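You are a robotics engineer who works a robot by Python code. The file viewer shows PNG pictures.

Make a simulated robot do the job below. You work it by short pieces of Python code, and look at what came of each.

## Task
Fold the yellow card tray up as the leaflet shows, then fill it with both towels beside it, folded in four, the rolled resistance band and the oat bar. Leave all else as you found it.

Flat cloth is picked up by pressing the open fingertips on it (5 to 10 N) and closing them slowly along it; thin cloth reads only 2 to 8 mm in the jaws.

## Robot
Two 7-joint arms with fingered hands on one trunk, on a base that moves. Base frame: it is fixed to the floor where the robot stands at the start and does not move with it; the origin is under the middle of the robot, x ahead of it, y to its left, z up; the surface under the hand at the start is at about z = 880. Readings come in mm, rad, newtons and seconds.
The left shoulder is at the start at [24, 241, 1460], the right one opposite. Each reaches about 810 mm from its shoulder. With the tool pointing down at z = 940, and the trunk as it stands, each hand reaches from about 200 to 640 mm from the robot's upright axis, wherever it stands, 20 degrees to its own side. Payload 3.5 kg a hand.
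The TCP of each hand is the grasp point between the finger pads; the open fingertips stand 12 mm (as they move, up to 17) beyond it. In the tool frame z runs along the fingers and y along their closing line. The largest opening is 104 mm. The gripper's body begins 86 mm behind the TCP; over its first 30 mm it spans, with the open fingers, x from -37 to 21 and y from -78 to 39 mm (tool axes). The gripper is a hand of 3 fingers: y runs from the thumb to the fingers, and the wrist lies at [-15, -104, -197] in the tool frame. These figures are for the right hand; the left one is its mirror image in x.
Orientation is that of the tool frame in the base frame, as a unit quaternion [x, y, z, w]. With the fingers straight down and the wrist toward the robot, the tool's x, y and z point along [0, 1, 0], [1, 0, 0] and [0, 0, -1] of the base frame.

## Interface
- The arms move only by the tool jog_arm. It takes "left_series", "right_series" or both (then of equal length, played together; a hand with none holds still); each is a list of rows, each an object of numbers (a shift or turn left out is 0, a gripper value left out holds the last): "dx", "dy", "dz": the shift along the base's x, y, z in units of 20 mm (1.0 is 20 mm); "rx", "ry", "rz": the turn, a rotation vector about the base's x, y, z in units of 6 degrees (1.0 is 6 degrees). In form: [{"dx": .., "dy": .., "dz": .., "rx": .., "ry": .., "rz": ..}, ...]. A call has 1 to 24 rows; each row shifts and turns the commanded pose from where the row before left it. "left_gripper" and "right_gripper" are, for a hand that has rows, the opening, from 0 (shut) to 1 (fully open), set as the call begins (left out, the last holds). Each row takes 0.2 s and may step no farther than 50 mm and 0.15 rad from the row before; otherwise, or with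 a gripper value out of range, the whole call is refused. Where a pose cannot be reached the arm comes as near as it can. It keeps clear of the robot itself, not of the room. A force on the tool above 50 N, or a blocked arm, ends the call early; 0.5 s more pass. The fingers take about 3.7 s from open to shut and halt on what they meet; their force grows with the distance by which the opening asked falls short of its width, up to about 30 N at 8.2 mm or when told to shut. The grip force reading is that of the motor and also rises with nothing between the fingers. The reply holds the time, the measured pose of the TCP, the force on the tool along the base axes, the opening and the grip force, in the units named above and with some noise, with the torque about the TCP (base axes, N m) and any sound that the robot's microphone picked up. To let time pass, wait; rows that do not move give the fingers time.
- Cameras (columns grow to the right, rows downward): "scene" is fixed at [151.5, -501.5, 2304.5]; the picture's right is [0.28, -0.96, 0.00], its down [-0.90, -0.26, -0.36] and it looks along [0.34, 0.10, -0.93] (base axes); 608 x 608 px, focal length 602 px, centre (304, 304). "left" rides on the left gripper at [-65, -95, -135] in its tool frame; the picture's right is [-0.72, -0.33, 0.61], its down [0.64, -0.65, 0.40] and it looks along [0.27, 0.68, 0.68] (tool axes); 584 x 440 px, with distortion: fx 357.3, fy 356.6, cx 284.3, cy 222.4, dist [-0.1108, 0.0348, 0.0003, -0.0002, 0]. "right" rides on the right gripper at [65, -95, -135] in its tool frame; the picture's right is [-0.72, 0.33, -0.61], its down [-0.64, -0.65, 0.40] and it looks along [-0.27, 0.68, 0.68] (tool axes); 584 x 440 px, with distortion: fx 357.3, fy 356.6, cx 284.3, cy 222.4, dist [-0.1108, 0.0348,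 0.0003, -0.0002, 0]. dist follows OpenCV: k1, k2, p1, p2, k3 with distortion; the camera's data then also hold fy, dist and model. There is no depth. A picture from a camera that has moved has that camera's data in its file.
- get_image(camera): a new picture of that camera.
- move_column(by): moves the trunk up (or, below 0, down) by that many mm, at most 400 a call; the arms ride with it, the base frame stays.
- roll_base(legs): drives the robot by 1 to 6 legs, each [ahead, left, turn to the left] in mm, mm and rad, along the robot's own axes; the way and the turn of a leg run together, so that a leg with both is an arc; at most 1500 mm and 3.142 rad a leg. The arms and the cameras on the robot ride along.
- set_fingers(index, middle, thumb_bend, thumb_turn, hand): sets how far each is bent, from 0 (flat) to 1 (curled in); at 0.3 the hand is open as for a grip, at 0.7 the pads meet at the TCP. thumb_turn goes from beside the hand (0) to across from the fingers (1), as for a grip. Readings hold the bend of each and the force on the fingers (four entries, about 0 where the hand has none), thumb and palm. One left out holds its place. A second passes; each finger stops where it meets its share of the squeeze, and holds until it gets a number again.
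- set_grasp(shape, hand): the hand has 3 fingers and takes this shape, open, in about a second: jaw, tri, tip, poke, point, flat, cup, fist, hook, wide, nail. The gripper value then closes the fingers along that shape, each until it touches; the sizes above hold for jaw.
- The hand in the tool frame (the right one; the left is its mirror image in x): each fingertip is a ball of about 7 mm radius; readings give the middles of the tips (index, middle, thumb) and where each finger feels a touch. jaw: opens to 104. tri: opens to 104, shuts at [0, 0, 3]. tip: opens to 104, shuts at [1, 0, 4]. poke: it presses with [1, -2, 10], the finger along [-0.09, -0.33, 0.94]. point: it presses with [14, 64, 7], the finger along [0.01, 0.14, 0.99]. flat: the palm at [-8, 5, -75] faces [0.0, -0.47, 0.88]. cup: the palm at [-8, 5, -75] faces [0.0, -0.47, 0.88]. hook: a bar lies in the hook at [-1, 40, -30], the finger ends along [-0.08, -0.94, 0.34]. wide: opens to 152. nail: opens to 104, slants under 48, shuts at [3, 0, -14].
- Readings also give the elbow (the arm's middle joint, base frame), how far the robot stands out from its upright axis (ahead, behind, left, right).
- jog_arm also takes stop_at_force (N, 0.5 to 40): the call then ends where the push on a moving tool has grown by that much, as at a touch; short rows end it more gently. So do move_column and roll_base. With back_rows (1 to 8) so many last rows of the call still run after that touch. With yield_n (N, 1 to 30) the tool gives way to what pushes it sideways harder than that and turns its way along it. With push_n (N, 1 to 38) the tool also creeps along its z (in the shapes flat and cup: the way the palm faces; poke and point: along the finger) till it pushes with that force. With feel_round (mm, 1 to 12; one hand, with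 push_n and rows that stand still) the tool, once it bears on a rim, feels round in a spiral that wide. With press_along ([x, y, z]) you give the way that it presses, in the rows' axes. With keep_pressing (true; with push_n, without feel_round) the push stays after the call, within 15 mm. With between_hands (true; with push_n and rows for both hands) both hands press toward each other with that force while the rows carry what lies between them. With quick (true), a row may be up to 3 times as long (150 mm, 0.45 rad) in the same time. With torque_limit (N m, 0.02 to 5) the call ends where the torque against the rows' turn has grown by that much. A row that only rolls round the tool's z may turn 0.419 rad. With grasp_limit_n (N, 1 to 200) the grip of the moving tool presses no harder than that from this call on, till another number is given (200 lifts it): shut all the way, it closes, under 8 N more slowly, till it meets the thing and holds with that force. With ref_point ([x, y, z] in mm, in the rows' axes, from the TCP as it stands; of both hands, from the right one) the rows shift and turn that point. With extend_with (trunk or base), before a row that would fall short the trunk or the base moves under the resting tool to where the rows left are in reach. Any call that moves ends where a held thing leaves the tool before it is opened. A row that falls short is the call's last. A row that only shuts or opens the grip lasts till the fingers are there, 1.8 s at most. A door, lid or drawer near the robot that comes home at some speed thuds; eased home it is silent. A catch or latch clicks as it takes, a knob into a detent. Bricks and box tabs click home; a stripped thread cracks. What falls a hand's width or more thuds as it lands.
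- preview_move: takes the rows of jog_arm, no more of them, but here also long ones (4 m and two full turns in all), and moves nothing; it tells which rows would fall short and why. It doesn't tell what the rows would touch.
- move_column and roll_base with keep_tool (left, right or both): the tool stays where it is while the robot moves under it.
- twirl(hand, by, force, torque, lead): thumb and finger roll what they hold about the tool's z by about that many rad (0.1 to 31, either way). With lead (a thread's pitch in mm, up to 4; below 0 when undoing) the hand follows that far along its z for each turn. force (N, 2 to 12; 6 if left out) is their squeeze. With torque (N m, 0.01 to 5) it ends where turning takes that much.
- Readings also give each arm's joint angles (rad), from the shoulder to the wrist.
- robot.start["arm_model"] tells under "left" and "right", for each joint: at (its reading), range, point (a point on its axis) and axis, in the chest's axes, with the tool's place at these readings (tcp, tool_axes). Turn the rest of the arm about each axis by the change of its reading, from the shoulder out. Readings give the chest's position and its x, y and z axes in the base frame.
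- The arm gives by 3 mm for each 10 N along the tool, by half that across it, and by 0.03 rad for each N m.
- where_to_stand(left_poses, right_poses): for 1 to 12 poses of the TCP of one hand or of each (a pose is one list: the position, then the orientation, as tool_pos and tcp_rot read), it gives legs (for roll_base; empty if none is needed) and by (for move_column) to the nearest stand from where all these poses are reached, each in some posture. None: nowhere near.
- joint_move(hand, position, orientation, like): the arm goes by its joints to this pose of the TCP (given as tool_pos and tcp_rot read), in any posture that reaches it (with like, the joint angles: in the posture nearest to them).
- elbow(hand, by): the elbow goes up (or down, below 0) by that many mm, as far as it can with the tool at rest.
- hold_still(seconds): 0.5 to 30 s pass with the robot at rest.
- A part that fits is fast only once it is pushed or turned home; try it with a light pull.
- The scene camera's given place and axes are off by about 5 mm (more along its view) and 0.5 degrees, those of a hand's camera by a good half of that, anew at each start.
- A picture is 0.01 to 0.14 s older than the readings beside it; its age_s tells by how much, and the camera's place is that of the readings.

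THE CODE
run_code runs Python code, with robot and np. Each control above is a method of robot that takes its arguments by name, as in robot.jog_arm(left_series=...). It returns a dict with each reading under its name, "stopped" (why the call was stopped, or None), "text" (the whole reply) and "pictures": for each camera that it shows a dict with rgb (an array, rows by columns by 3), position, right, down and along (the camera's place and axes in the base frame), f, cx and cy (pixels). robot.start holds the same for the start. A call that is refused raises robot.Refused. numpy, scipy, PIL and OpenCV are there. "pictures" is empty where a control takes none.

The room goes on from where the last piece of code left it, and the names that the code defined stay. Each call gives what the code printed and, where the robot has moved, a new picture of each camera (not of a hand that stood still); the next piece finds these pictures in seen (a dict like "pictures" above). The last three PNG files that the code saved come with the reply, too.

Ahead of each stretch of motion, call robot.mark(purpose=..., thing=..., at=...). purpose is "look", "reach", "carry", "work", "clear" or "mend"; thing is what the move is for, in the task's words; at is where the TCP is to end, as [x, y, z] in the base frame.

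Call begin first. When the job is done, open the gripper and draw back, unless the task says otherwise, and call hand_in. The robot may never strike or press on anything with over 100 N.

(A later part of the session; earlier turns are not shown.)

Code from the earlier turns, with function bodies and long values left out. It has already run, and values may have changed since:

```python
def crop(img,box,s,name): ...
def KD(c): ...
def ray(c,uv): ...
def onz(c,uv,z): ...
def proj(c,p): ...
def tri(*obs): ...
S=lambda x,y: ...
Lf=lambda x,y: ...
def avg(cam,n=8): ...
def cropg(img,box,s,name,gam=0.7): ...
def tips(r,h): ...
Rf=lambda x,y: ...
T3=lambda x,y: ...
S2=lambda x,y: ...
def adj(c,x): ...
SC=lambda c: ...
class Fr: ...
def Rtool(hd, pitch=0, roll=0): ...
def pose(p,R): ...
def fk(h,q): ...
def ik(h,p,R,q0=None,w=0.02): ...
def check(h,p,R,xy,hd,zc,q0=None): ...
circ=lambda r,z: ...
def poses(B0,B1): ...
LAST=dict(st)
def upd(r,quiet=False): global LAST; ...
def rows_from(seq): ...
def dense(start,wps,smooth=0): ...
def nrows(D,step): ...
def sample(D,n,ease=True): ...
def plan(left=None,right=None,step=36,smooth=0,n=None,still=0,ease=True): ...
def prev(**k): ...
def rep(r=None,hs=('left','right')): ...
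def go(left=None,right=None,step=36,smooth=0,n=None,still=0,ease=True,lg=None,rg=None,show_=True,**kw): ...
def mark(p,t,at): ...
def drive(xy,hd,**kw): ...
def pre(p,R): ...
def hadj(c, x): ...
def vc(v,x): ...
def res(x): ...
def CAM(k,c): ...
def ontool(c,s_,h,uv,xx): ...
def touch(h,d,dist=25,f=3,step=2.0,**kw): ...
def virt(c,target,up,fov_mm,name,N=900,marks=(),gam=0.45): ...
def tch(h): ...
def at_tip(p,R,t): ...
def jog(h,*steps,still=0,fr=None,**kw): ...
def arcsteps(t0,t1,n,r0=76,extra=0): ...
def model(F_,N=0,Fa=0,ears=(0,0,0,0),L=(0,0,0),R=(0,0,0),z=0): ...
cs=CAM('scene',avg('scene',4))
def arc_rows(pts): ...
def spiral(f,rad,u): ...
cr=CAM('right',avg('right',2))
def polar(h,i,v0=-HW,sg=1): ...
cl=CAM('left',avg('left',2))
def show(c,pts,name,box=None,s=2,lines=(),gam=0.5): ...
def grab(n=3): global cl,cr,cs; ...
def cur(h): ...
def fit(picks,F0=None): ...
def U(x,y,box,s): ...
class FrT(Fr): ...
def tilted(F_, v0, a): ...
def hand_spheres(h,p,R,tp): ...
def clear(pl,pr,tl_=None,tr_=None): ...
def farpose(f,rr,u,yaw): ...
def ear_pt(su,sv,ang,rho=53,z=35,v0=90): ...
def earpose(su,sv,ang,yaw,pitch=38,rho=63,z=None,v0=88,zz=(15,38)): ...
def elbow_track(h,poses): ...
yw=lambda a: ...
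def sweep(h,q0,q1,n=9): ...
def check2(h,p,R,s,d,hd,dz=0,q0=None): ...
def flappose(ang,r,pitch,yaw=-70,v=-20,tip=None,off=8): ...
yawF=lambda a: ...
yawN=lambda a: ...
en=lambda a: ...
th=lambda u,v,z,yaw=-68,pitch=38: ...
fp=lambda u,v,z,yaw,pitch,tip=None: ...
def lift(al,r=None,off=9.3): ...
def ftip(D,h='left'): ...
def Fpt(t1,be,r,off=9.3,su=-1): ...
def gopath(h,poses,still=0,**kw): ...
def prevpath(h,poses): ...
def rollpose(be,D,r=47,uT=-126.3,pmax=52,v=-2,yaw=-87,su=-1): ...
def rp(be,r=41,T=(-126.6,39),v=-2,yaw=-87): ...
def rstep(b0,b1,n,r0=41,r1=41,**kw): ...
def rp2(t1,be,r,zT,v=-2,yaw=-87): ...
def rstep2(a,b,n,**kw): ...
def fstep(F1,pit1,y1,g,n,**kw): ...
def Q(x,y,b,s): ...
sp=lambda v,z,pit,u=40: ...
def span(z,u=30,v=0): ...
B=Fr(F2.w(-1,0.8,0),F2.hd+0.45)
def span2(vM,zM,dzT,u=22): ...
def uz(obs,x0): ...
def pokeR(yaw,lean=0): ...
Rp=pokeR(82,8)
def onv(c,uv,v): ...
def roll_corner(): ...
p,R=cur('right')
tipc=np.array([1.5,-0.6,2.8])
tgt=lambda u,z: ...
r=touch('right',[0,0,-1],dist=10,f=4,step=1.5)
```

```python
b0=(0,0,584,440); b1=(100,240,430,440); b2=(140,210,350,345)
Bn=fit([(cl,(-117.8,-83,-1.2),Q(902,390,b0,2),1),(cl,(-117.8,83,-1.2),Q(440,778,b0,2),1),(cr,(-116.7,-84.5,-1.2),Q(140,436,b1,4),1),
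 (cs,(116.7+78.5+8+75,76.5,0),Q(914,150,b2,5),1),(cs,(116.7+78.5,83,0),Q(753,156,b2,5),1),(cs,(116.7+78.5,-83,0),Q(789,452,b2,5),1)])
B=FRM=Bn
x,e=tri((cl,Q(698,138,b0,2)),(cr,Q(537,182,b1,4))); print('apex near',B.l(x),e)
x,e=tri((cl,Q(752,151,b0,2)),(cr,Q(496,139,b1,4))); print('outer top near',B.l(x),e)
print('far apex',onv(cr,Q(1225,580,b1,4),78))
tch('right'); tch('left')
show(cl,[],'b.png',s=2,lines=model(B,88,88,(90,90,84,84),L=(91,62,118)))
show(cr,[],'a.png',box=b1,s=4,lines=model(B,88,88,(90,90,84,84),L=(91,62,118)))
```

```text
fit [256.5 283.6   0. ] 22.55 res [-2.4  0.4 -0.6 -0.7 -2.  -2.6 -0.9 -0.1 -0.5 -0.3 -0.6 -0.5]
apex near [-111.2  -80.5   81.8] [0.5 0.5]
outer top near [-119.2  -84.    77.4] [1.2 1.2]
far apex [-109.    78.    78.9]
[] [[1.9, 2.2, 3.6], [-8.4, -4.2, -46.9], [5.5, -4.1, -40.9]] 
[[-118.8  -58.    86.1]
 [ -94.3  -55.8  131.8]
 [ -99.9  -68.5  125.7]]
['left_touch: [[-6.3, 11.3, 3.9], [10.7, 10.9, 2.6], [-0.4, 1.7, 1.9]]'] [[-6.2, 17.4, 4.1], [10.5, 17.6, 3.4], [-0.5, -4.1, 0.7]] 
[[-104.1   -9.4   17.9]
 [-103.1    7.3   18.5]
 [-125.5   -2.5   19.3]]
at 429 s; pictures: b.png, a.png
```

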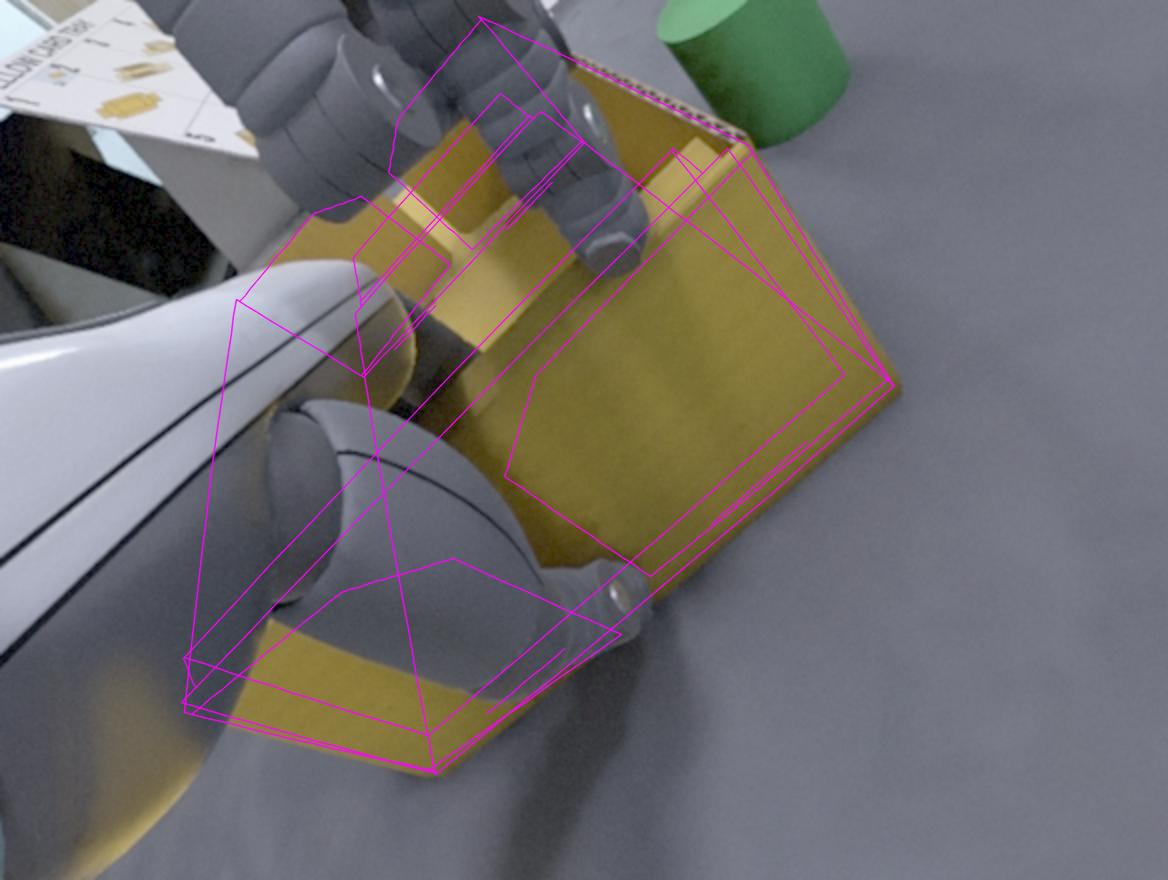

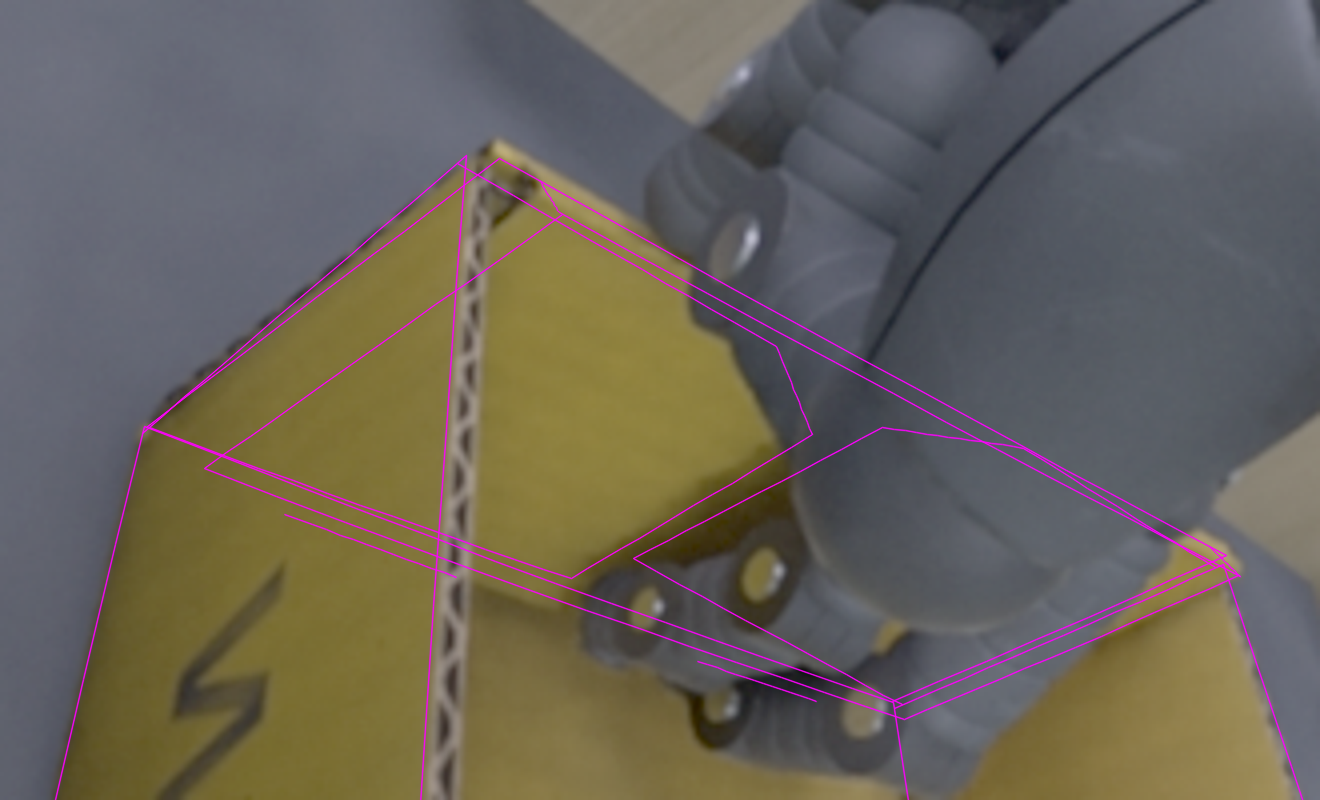

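```python
tipc=np.array([2.5,-0.5,3.2]); p,R=cur('right'); c0=B.l(p+R@tipc); print(c0)
tgt=lambda u,z:at_tip(B.w(u,-57,z),R,tipc)
r=gopath('right',[tgt(c0[0],92),tgt(c0[0]+0.5,95),tgt(-109,94),tgt(-108.8,92)],still=1)
r=touch('right',[0,0,-1],dist=9,f=4,step=1.5); tch('right'); p,R=cur('right'); print(B.l(p+R@tipc))
if r['stopped']:
    r=upd(robot.jog_arm(right_series=[{'dx':0.}]*10,push_n=14,press_along=[0,0,-1])); rep(r); tch('right')
    print(B.l(np.array(LAST['right_tool_pos'])+R@tipc))
grab(2); show(cl,[],'b.png',box=(280,40,400,160),s=8); show(cr,[],'a.png',box=(170,250,290,430),s=6)
```

```text
[-116.3  -59.2   85.5]
  > right joints allow a turn about the tool's z of: [1.92, -0.175]
right t 430.1 pos [-107.   -55.1   95.4] F [-0.8  0.7  1.2] gap 0.0 grip 0.1 ff [0.1, 0.0, 0.1, 0.1, 0.0, 0.0] elb [596.3 154.9 261. ]
[] [[1.5, 0.7, 3.8], [-8.4, -4.2, -46.9], [5.5, -4.1, -40.9]] 
[[-109.3  -55.9   92. ]
 [ -86.2  -53.8  138.4]
 [ -91.8  -66.4  132.3]]
STOP stopped in row 6 (right hand): the force on the tool changed by as much as was asked; the commanded pose now lies on the row's line, as far along as the tool got
  > right joints allow a turn about the tool's z of: [1.92, -0.175]
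  > stopped in row 6 (right hand): the force on the tool changed by as much as was asked; the commanded pose now lies on the row's line, as far along as the tool got
right t 431.8 pos [-107.3  -55.3   90.6] F [-0.7  0.7  1.8] gap 0.0 grip 0.0 ff [0.4, 0.0, 0.1, 0.0, 0.1, 0.0] elb [596. 154. 258.]
['right_touch: [[0.3, 1.9, 9.6], -, -]'] [[1.9, -1.4, 4.0], [-8.4, -4.2, -46.9], [5.5, -4.1, -40.9]] 
[[-107.8  -56.9   86.3]
 [ -86.5  -54.   133.6]
 [ -92.1  -66.6  127.5]]
[-108.5  -57.4   87.3]
  > right joints allow a turn about the tool's z of: [1.92, -0.175]
left t 434.0 pos [-121.7   -2.7   20.6] F [-1.8  0.3  0.3] gap 12.3 grip 7.1 ff [3.1, 0.2, 0.0, 0.0, 5.1, 0.1] elb [-69.1  22.2 125. ]
right t 434.0 pos [-108.2  -56.8   90.2] F [ 1.3 -2.8 13.6] gap 0.0 grip 0.1 ff [12.9, 0.0, 0.0, 0.0, 0.0, 0.0] elb [595.8 153.  256. ]
['right_touch: [[0.2, 4.9, 10.3], -, -]'] [[2.5, 2.0, 3.8], [-8.4, -4.2, -46.9], [5.5, -4.1, -40.9]] 
[[-111.9  -58.2   87.2]
 [ -87.1  -55.7  133.1]
 [ -92.7  -68.3  126.9]]
[-109.4  -58.9   86.9]
at 434 s; pictures: scene, right, b.png, a.png
```

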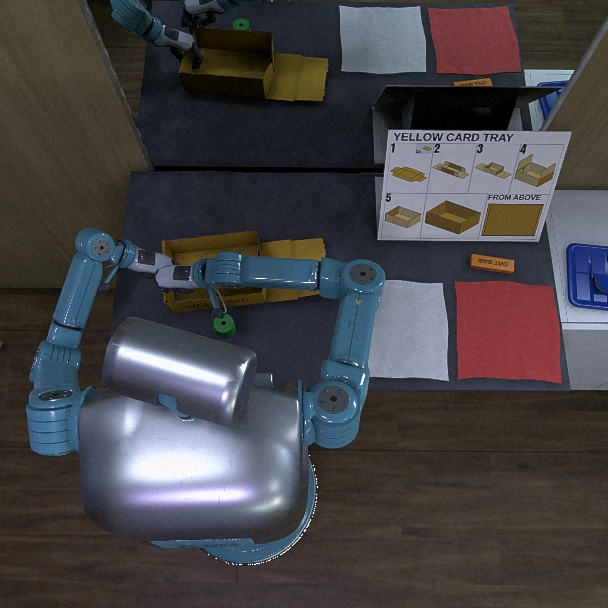

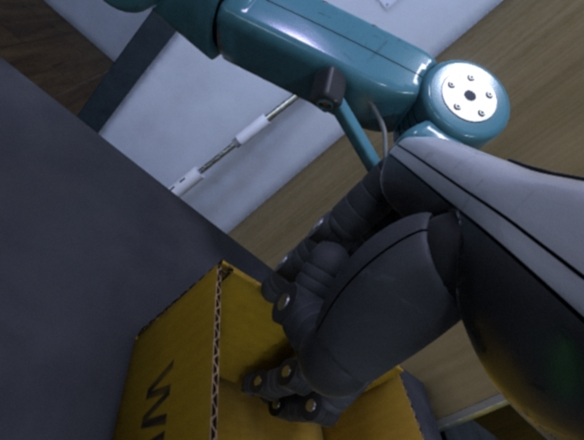

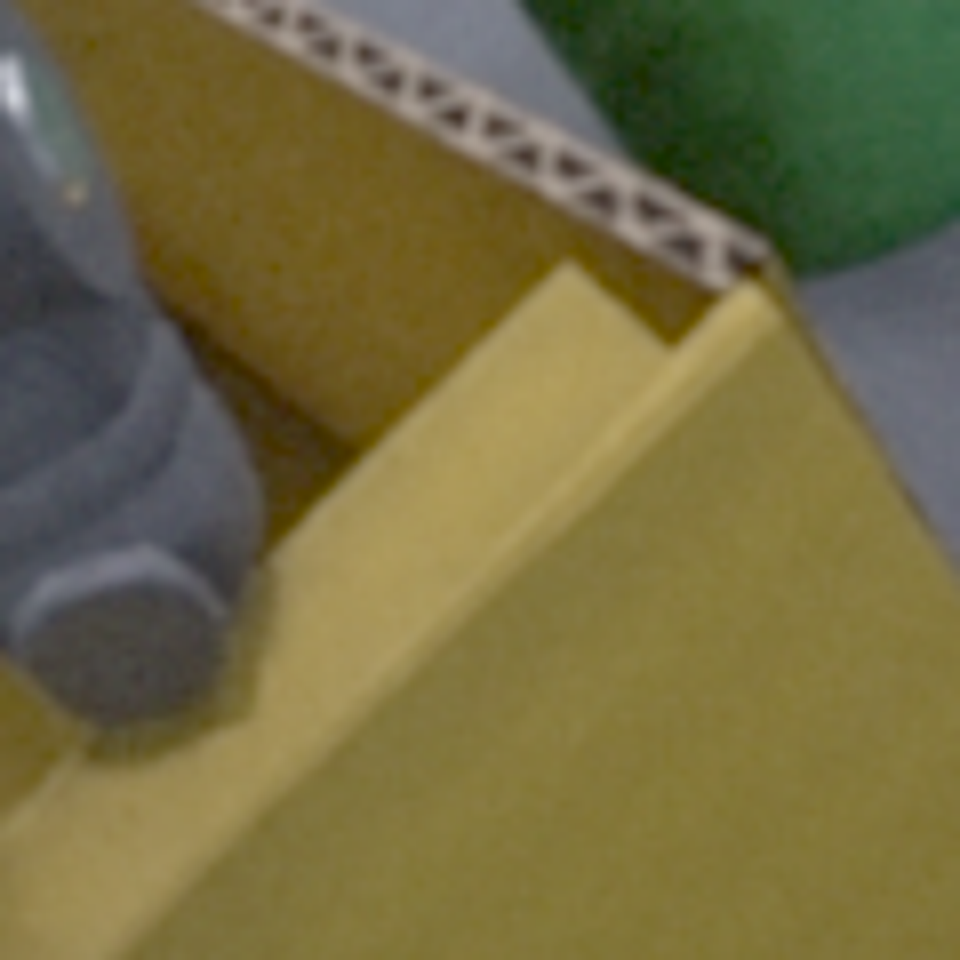

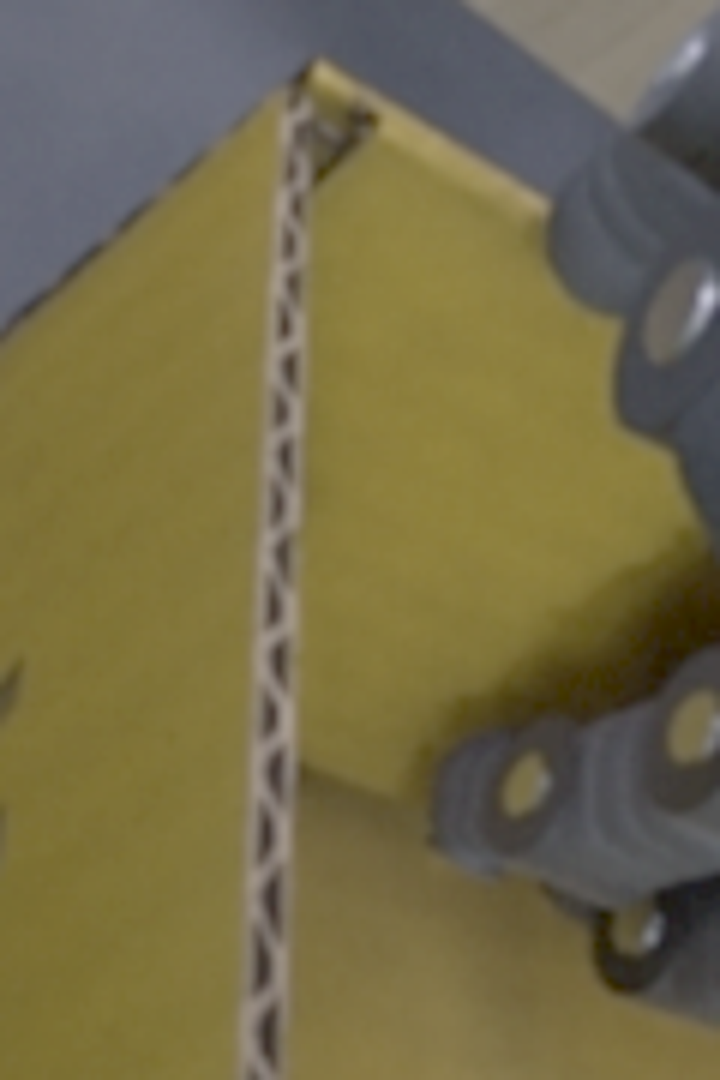

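```python
r=upd(robot.jog_arm(right_series=[{'dx':0.}]*6,push_n=9,press_along=[0,0,-1],keep_pressing=True)); rep(r,['right'])
r=upd(robot.jog_arm(left_series=[{'dx':0.}]*10,left_gripper=0,grasp_limit_n=22)); rep(r); tch('left'); tch('right')
grab(2); show(cl,[],'b.png',box=(280,40,400,160),s=8); show(cr,[],'a.png',box=(170,250,430,440),s=5)
```

```text
> right joints allow a turn about the tool's z of: [1.92, -0.175]
right t 435.7 pos [-107.5  -55.5   90. ] F [ 1.5 -0.9  8.9] gap 0.0 grip 0.1 ff [8.3, 0.1, 0.0, 0.0, 0.1, 0.0] elb [595.8 153.  256.9]
  > left joints allow a turn about the tool's z of: [2.443, -1.571]
left t 437.9 pos [-121.5   -2.3   20.3] F [-1.2  1.8  0.4] gap 10.9 grip 22.1 ff [12.6, 3.8, 0.0, 0.0, 17.5, 0.0] elb [-69.1  22.2 125. ]
right t 437.9 pos [-107.4  -55.4   89.8] F [ 1.3 -1.3  9.3] gap 0.0 grip 0.0 ff [8.8, 0.0, 0.1, 0.1, 0.0, 0.1] elb [595.8 153.  256.9]
['left_touch: [[-6.3, 12.1, 3.7], [11.1, 11.5, 2.8], [1.3, 2.0, 1.0]]'] [[-5.5, 16.1, 4.4], [10.6, 16.7, 3.2], [-0.6, -3.3, 1.4]] 
[[-105.4   -8.7   17.4]
 [-104.     7.4   18.6]
 [-124.7   -2.7   18.6]]
['right_touch: [[1.9, 2.2, 9.2], -, -]'] [[2.0, 0.4, 3.0], [-8.4, -4.2, -46.9], [5.5, -4.1, -40.9]] 
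[[-109.3  -56.9   87. ]
 [ -86.6  -54.4  132.8]
 [ -92.2  -67.   126.6]]
at 438 s; pictures: scene, b.png, a.png
```

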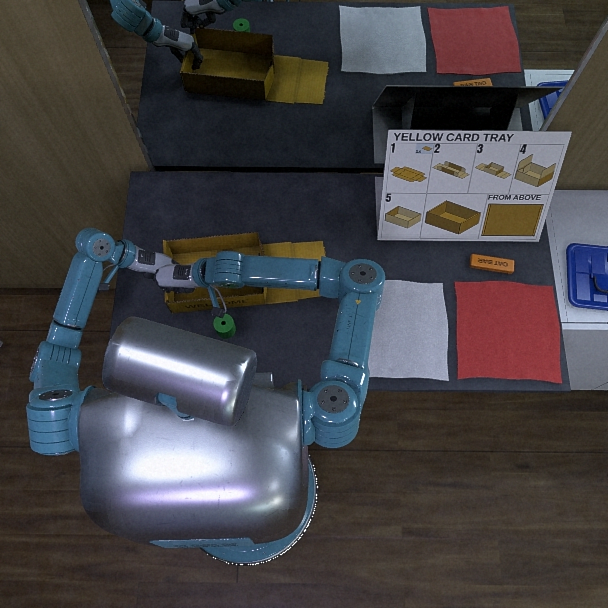

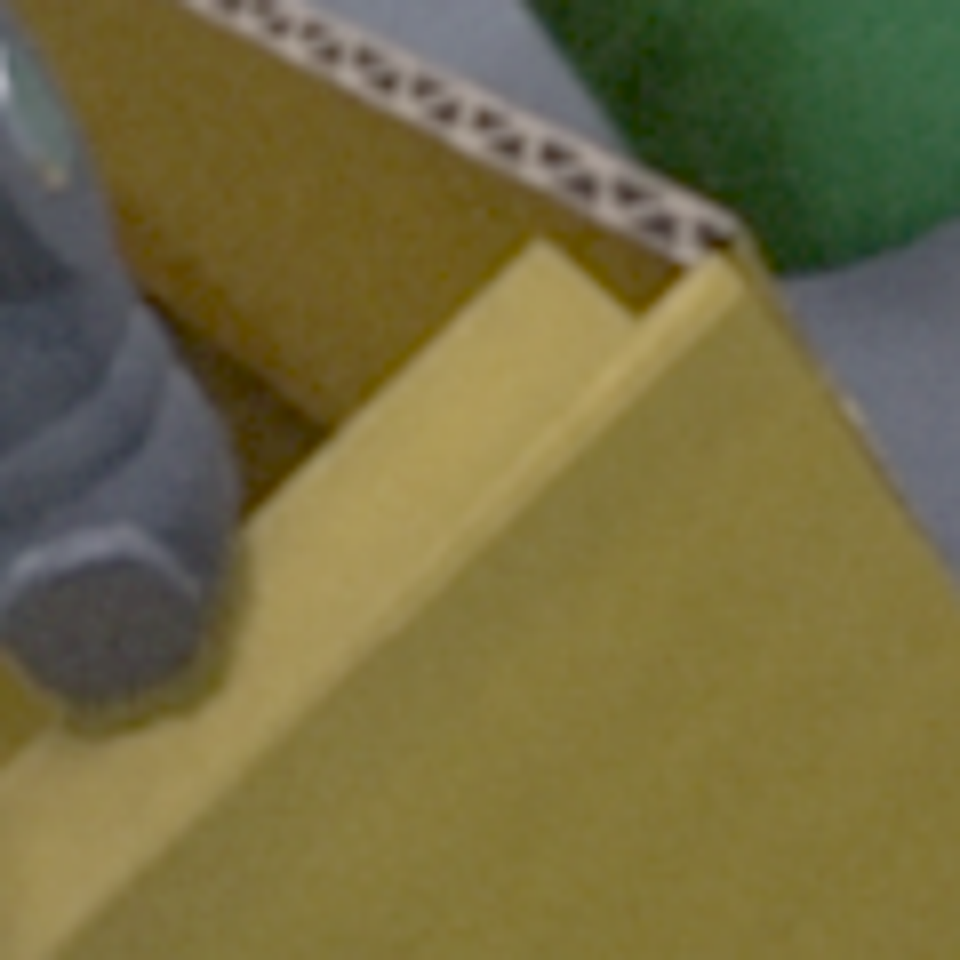

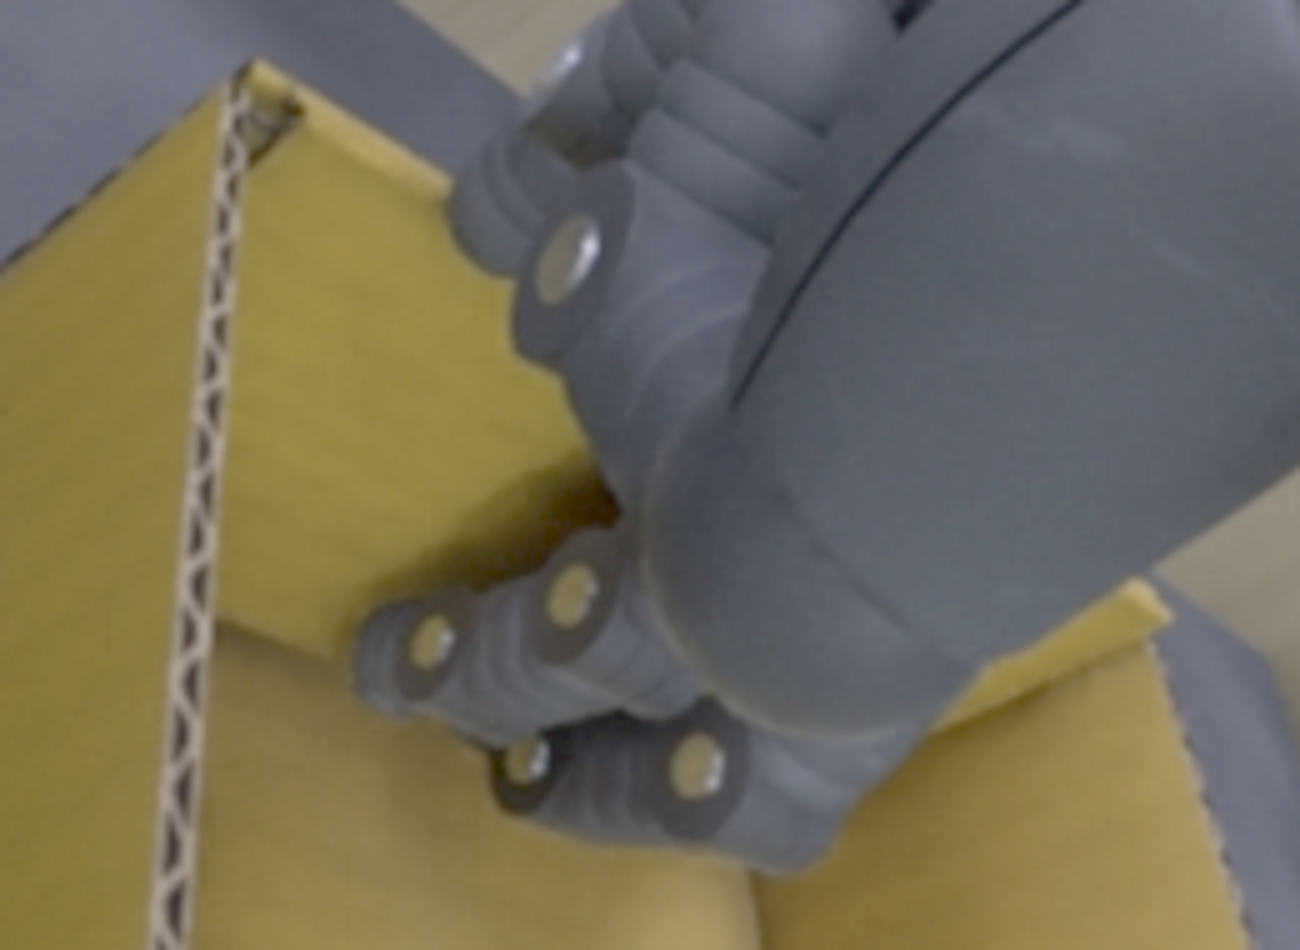

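```python
grab(8)
bb=(205,365,325,440)
show(cr,[],'a.png',box=bb,s=10,gam=0.45)
show(cl,[],'b.png',box=(130,290,470,410),s=4)
print(B.l(cr['position']))
```

```text
[   4.3 -158.4  179.2]
at 438 s; pictures: a.png, b.png
```

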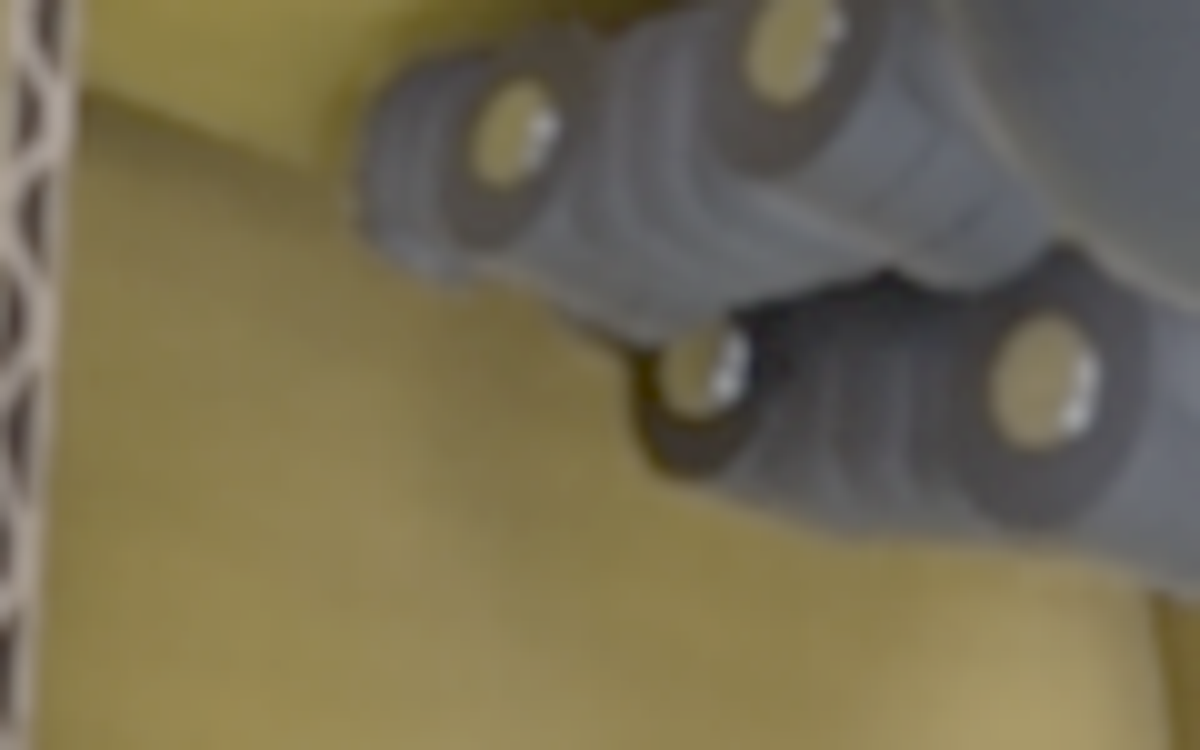

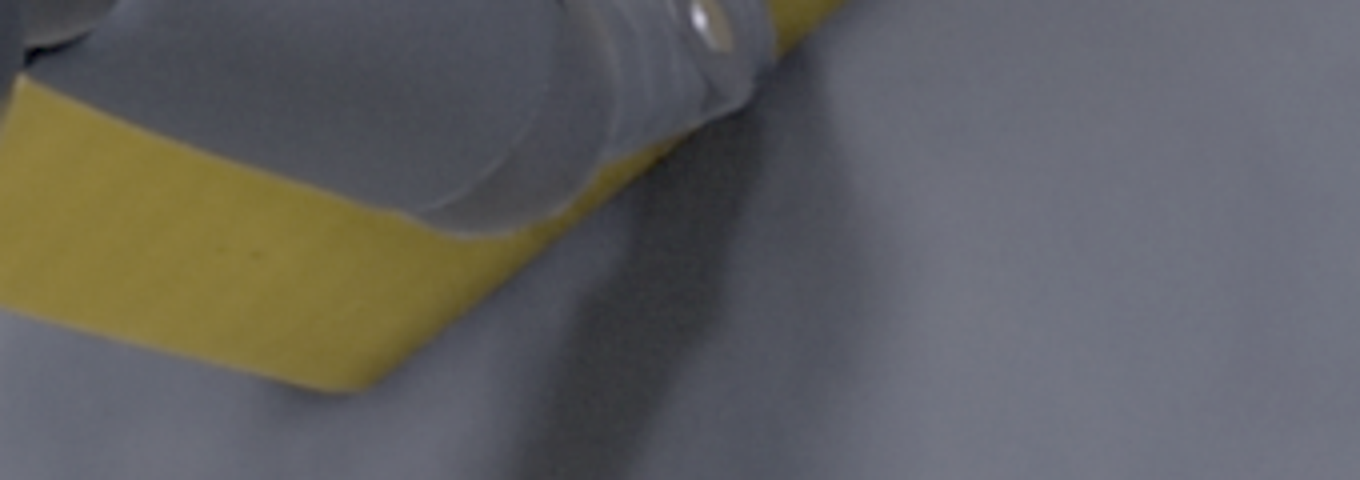

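```python
for q in [(85,90),(310,175),(555,318),(620,350),(1150,590),(1165,740)]: print(q,B.l(onz(cr,Q(*q,bb,10),882)))
print(B.l(tips(LAST,'left')))
show(cr,[tips(LAST,'left')[0],tips(LAST,'left')[1]],'a.png',box=bb,s=10,gam=0.45)
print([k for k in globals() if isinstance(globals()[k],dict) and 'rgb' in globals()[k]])
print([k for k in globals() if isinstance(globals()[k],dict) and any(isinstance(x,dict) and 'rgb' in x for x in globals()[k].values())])
import os; print(sorted(os.listdir('.')))
```

```text
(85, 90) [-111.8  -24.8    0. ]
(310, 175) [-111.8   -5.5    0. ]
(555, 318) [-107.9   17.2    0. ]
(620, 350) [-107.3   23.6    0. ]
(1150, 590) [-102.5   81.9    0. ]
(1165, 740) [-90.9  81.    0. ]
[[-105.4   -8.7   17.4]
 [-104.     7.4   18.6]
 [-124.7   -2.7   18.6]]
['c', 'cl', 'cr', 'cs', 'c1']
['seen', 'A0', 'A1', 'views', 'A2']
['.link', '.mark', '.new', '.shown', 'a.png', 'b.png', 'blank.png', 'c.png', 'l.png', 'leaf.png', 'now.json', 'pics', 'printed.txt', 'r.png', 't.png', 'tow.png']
at 438 s; pictures: a.png
```

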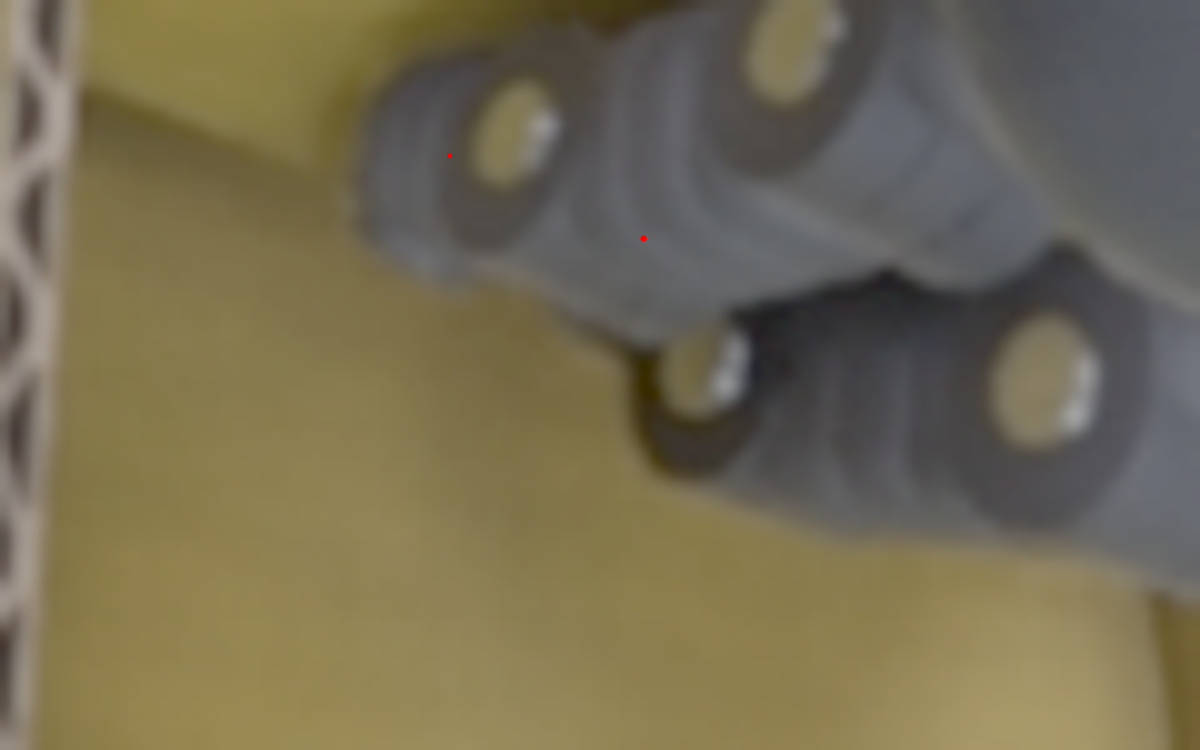

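```python
for f in (18,28):
    r=upd(robot.jog_arm(right_series=[{'dx':0.}]*8,push_n=f,press_along=[0,0,-1],keep_pressing=True)); rep(r); tch('right')
    if 'click' in r['text'] or r['stopped'] or abs(B.l(LAST['right_tool_pos'])[0]+107.5)>3: break
grab(2); show(cl,[],'b.png',box=(280,40,400,160),s=8); show(cr,[],'a.png',box=(170,250,430,440),s=5)
```

```text
> right joints allow a turn about the tool's z of: [1.92, -0.175]
left t 440.1 pos [-121.6   -2.    20.5] F [-1.2  2.9  0.2] gap 9.8 grip 22.3 ff [13.3, 4.6, 0.0, 0.0, 19.0, 0.1] elb [-69.1  22.2 125. ]
right t 440.1 pos [-107.8  -55.4   89.7] F [ 1.7 -0.9 17.8] gap 0.0 grip 0.1 ff [19.0, 0.0, 0.0, 0.0, 0.0, 0.0] elb [596.7 152.7 255. ]
['right_touch: [[0.5, 2.1, 9.6], -, -]'] [[2.0, 0.4, 3.0], [-8.4, -4.2, -46.9], [5.5, -4.1, -40.9]] 
[[-109.7  -56.8   86.9]
 [ -86.6  -54.5  132.6]
 [ -92.2  -67.1  126.3]]
  > right joints allow a turn about the tool's z of: [1.92, -0.175]
left t 442.1 pos [-121.9   -2.5   20.1] F [-1.7  2.7  0.4] gap 9.8 grip 21.8 ff [13.4, 4.7, 0.0, 0.1, 19.9, 0.1] elb [-69.1  22.2 125. ]
right t 442.1 pos [-109.3  -54.7   89.4] F [-0.4  0.9 27. ] gap 0.0 grip 0.1 ff [26.2, 0.0, 0.1, 0.0, 0.0, 0.0] elb [596.4 151.8 253. ]
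['right_touch: [[0.2, 0.4, 9.6], -, -]'] [[2.5, 0.4, 1.8], [-8.4, -4.2, -46.9], [5.5, -4.1, -40.9]] 
[[-110.9  -56.8   87.7]
 [ -87.7  -54.   132.1]
 [ -93.3  -66.6  125.8]]
at 442 s; pictures: scene, b.png, a.png
```

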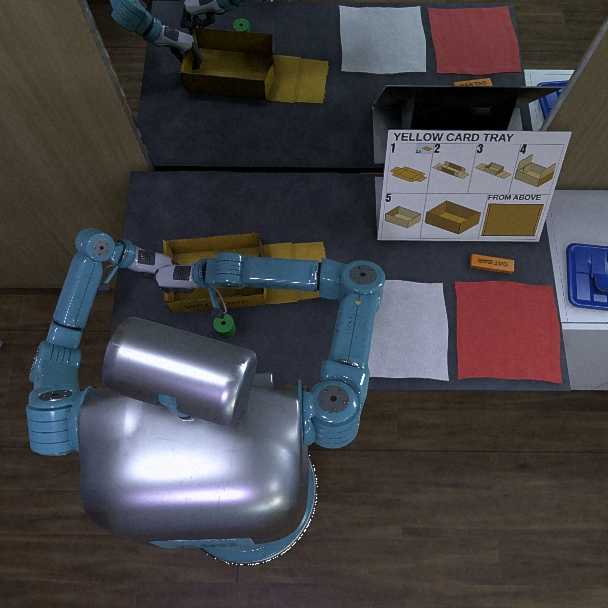

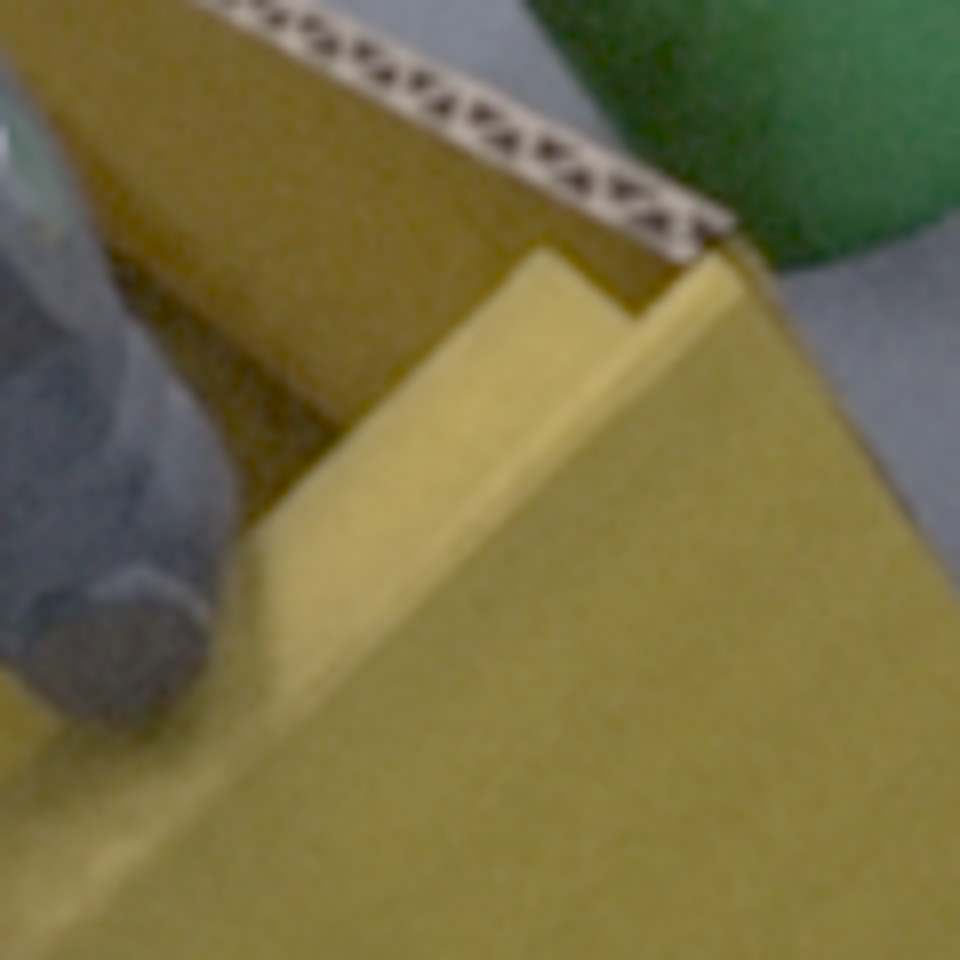

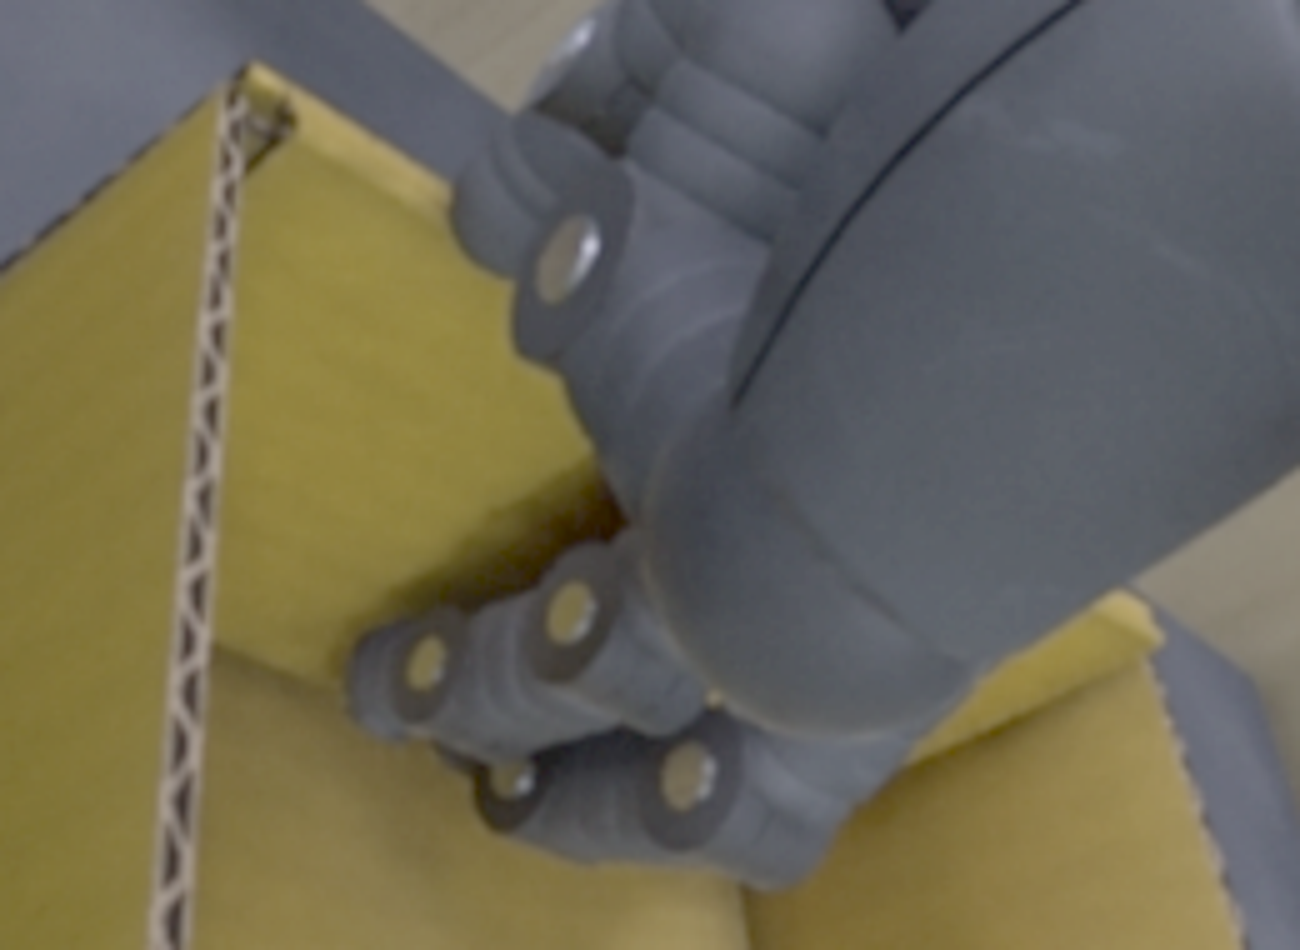

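```python
r=upd(robot.jog_arm(left_series=[{'dx':0.}]*6,left_gripper=0,grasp_limit_n=10)); rep(r); tch('left'); tch('right')
grab(2); show(cl,[],'b.png',box=(280,40,400,160),s=8); show(cr,[],'a.png',box=(170,250,430,440),s=5)
```

```text
> left joints allow a turn about the tool's z of: [2.443, -1.745]
left t 443.6 pos [-121.7   -2.2   20.2] F [-0.3  3.1  0.3] gap 11.5 grip 9.8 ff [6.7, 0.9, 0.0, 0.0, 7.8, 0.0] elb [-69.1  22.2 125. ]
right t 443.6 pos [-110.8  -54.2   89.4] F [-4.7  2.4 26.4] gap 0.0 grip 0.0 ff [28.2, 0.0, 0.0, 0.0, 0.1, 0.0] elb [595.5 152.1 254. ]
['left_touch: [[-6.3, 11.3, 4.5], [11.4, 10.9, 3.7], [-0.6, 2.4, 1.6]]'] [[-6.9, 17.6, 4.5], [10.7, 16.5, 3.5], [-0.2, -3.3, 0.8]] 
[[-104.2  -10.1   17.3]
 [-104.4    7.6   18.1]
 [-124.9   -2.2   19.1]]
['right_touch: [[1.5, -0.7, 8.2], -, -]'] [[2.9, -2.7, 2.1], [-8.4, -4.2, -46.9], [5.5, -4.1, -40.9]] 
[[-109.8  -57.4   86.3]
 [ -89.2  -53.6  132.1]
 [ -94.9  -66.1  125.8]]
at 444 s; pictures: scene, b.png, a.png
```

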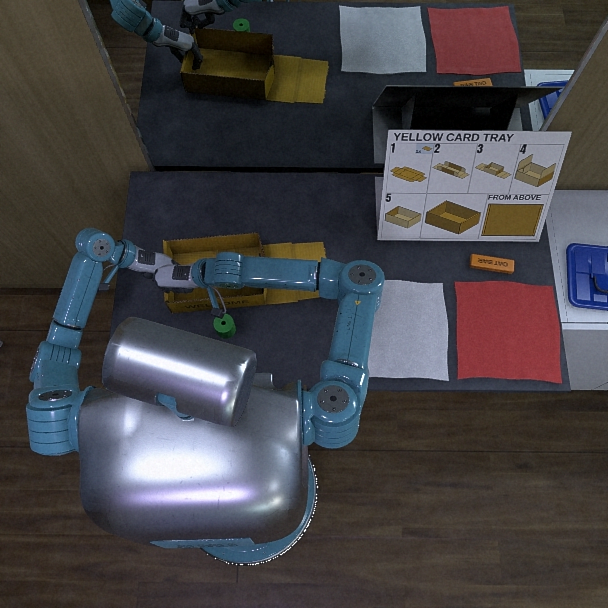

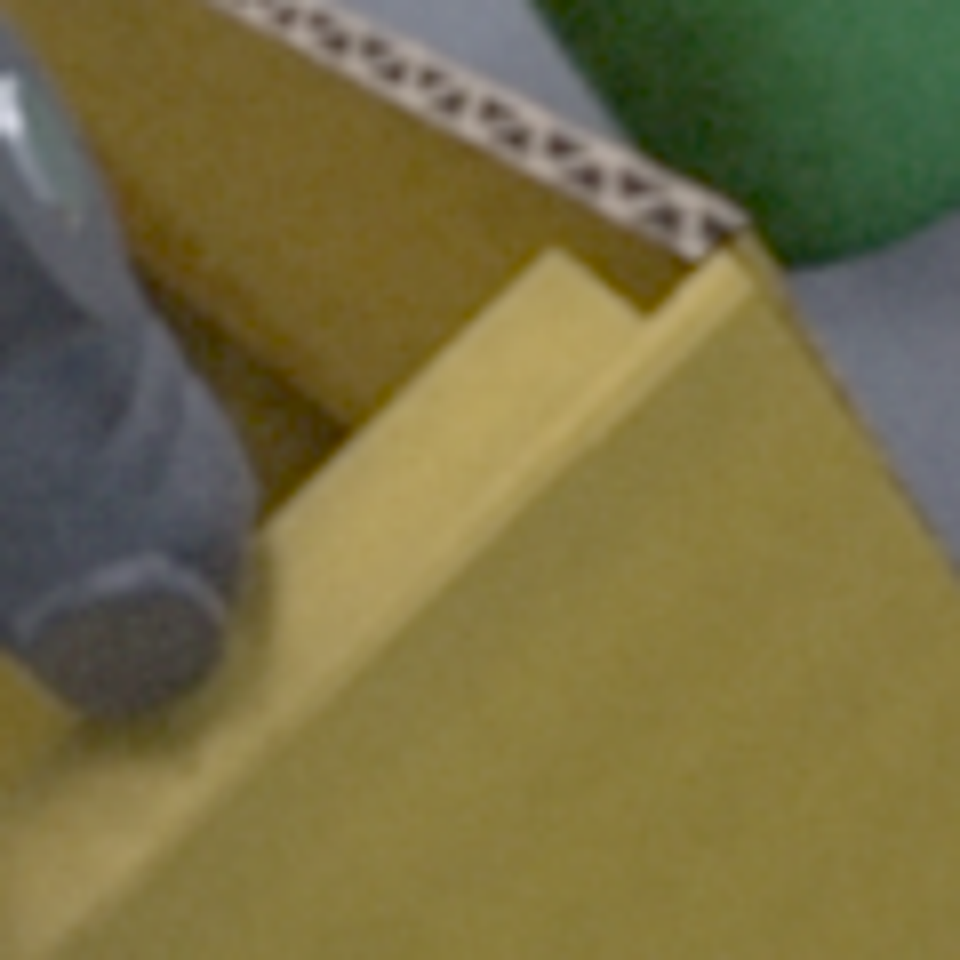

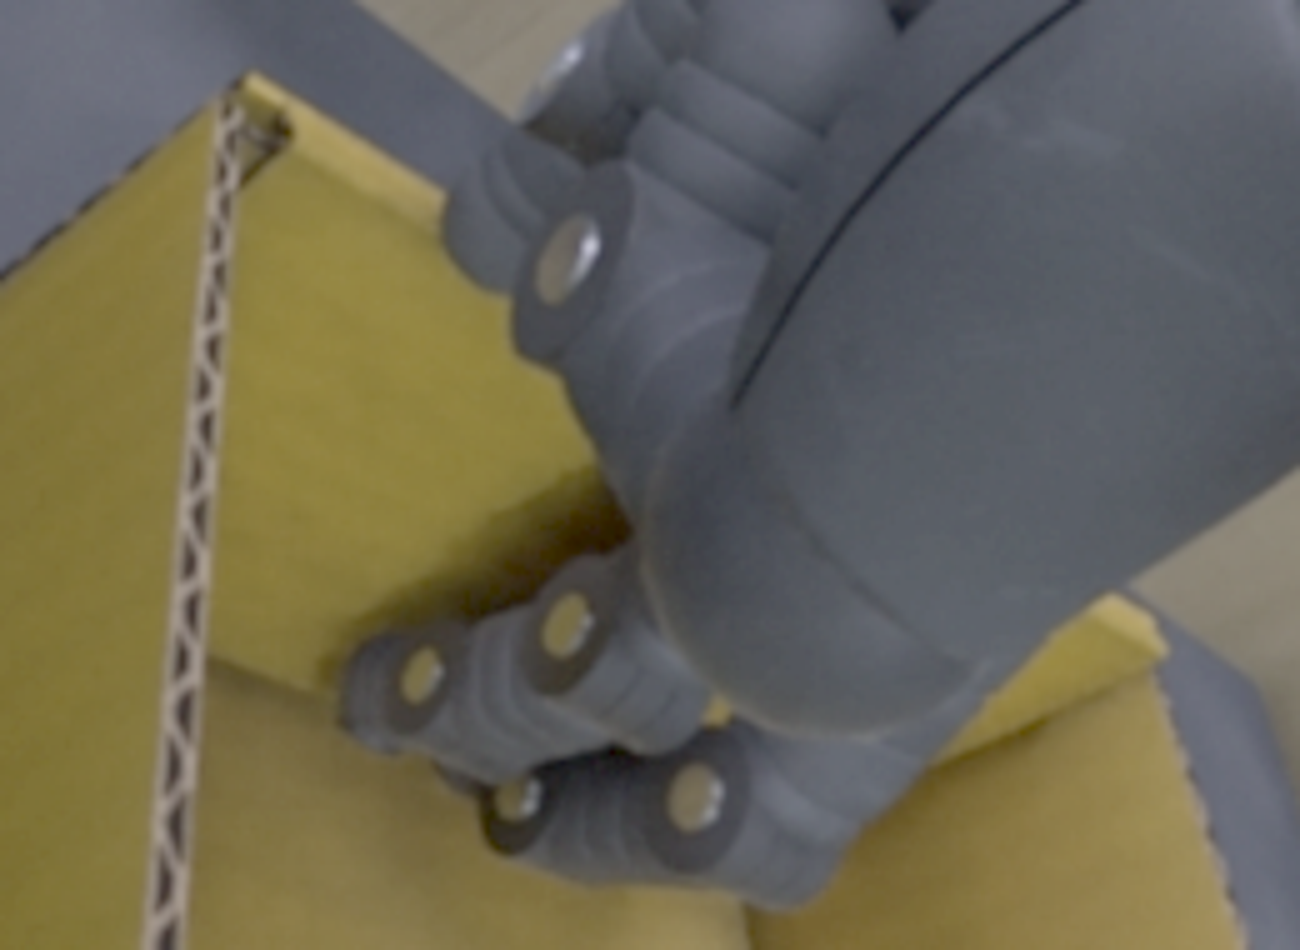

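```python
r=upd(robot.jog_arm(right_series=[{'dx':0.}]*5,push_n=8,press_along=[0,0,-1],keep_pressing=True)); rep(r,['right'])
print({k:list(globals()[k].keys()) for k in ['A0','A1','A2','views']})
sc=avg('scene',16); cs=CAM('scene',sc)
show(cs,[],'a.png',box=(378,128,572,242),s=7,gam=0.8)
show(cs,[],'b.png',box=(250,230,335,312),s=12)
show(cs,[],'c.png',box=(170,20,335,110),s=8)
```

```text
> right joints allow a turn about the tool's z of: [1.92, -0.175]
right t 445.1 pos [-109.3  -54.3   90.6] F [-4.4  4.1  9.5] gap 0.0 grip 0.0 ff [9.1, 0.0, 0.0, 0.0, 0.0, 0.1] elb [594.8 153.3 256. ]
{'A0': ['scene', 'left', 'right'], 'A1': ['scene', 'left', 'right'], 'A2': ['scene', 'left', 'right'], 'views': ['scene', 'left', 'right', 'left1', 'right1']}
at 445 s; pictures: scene, a.png, b.png, c.png
```

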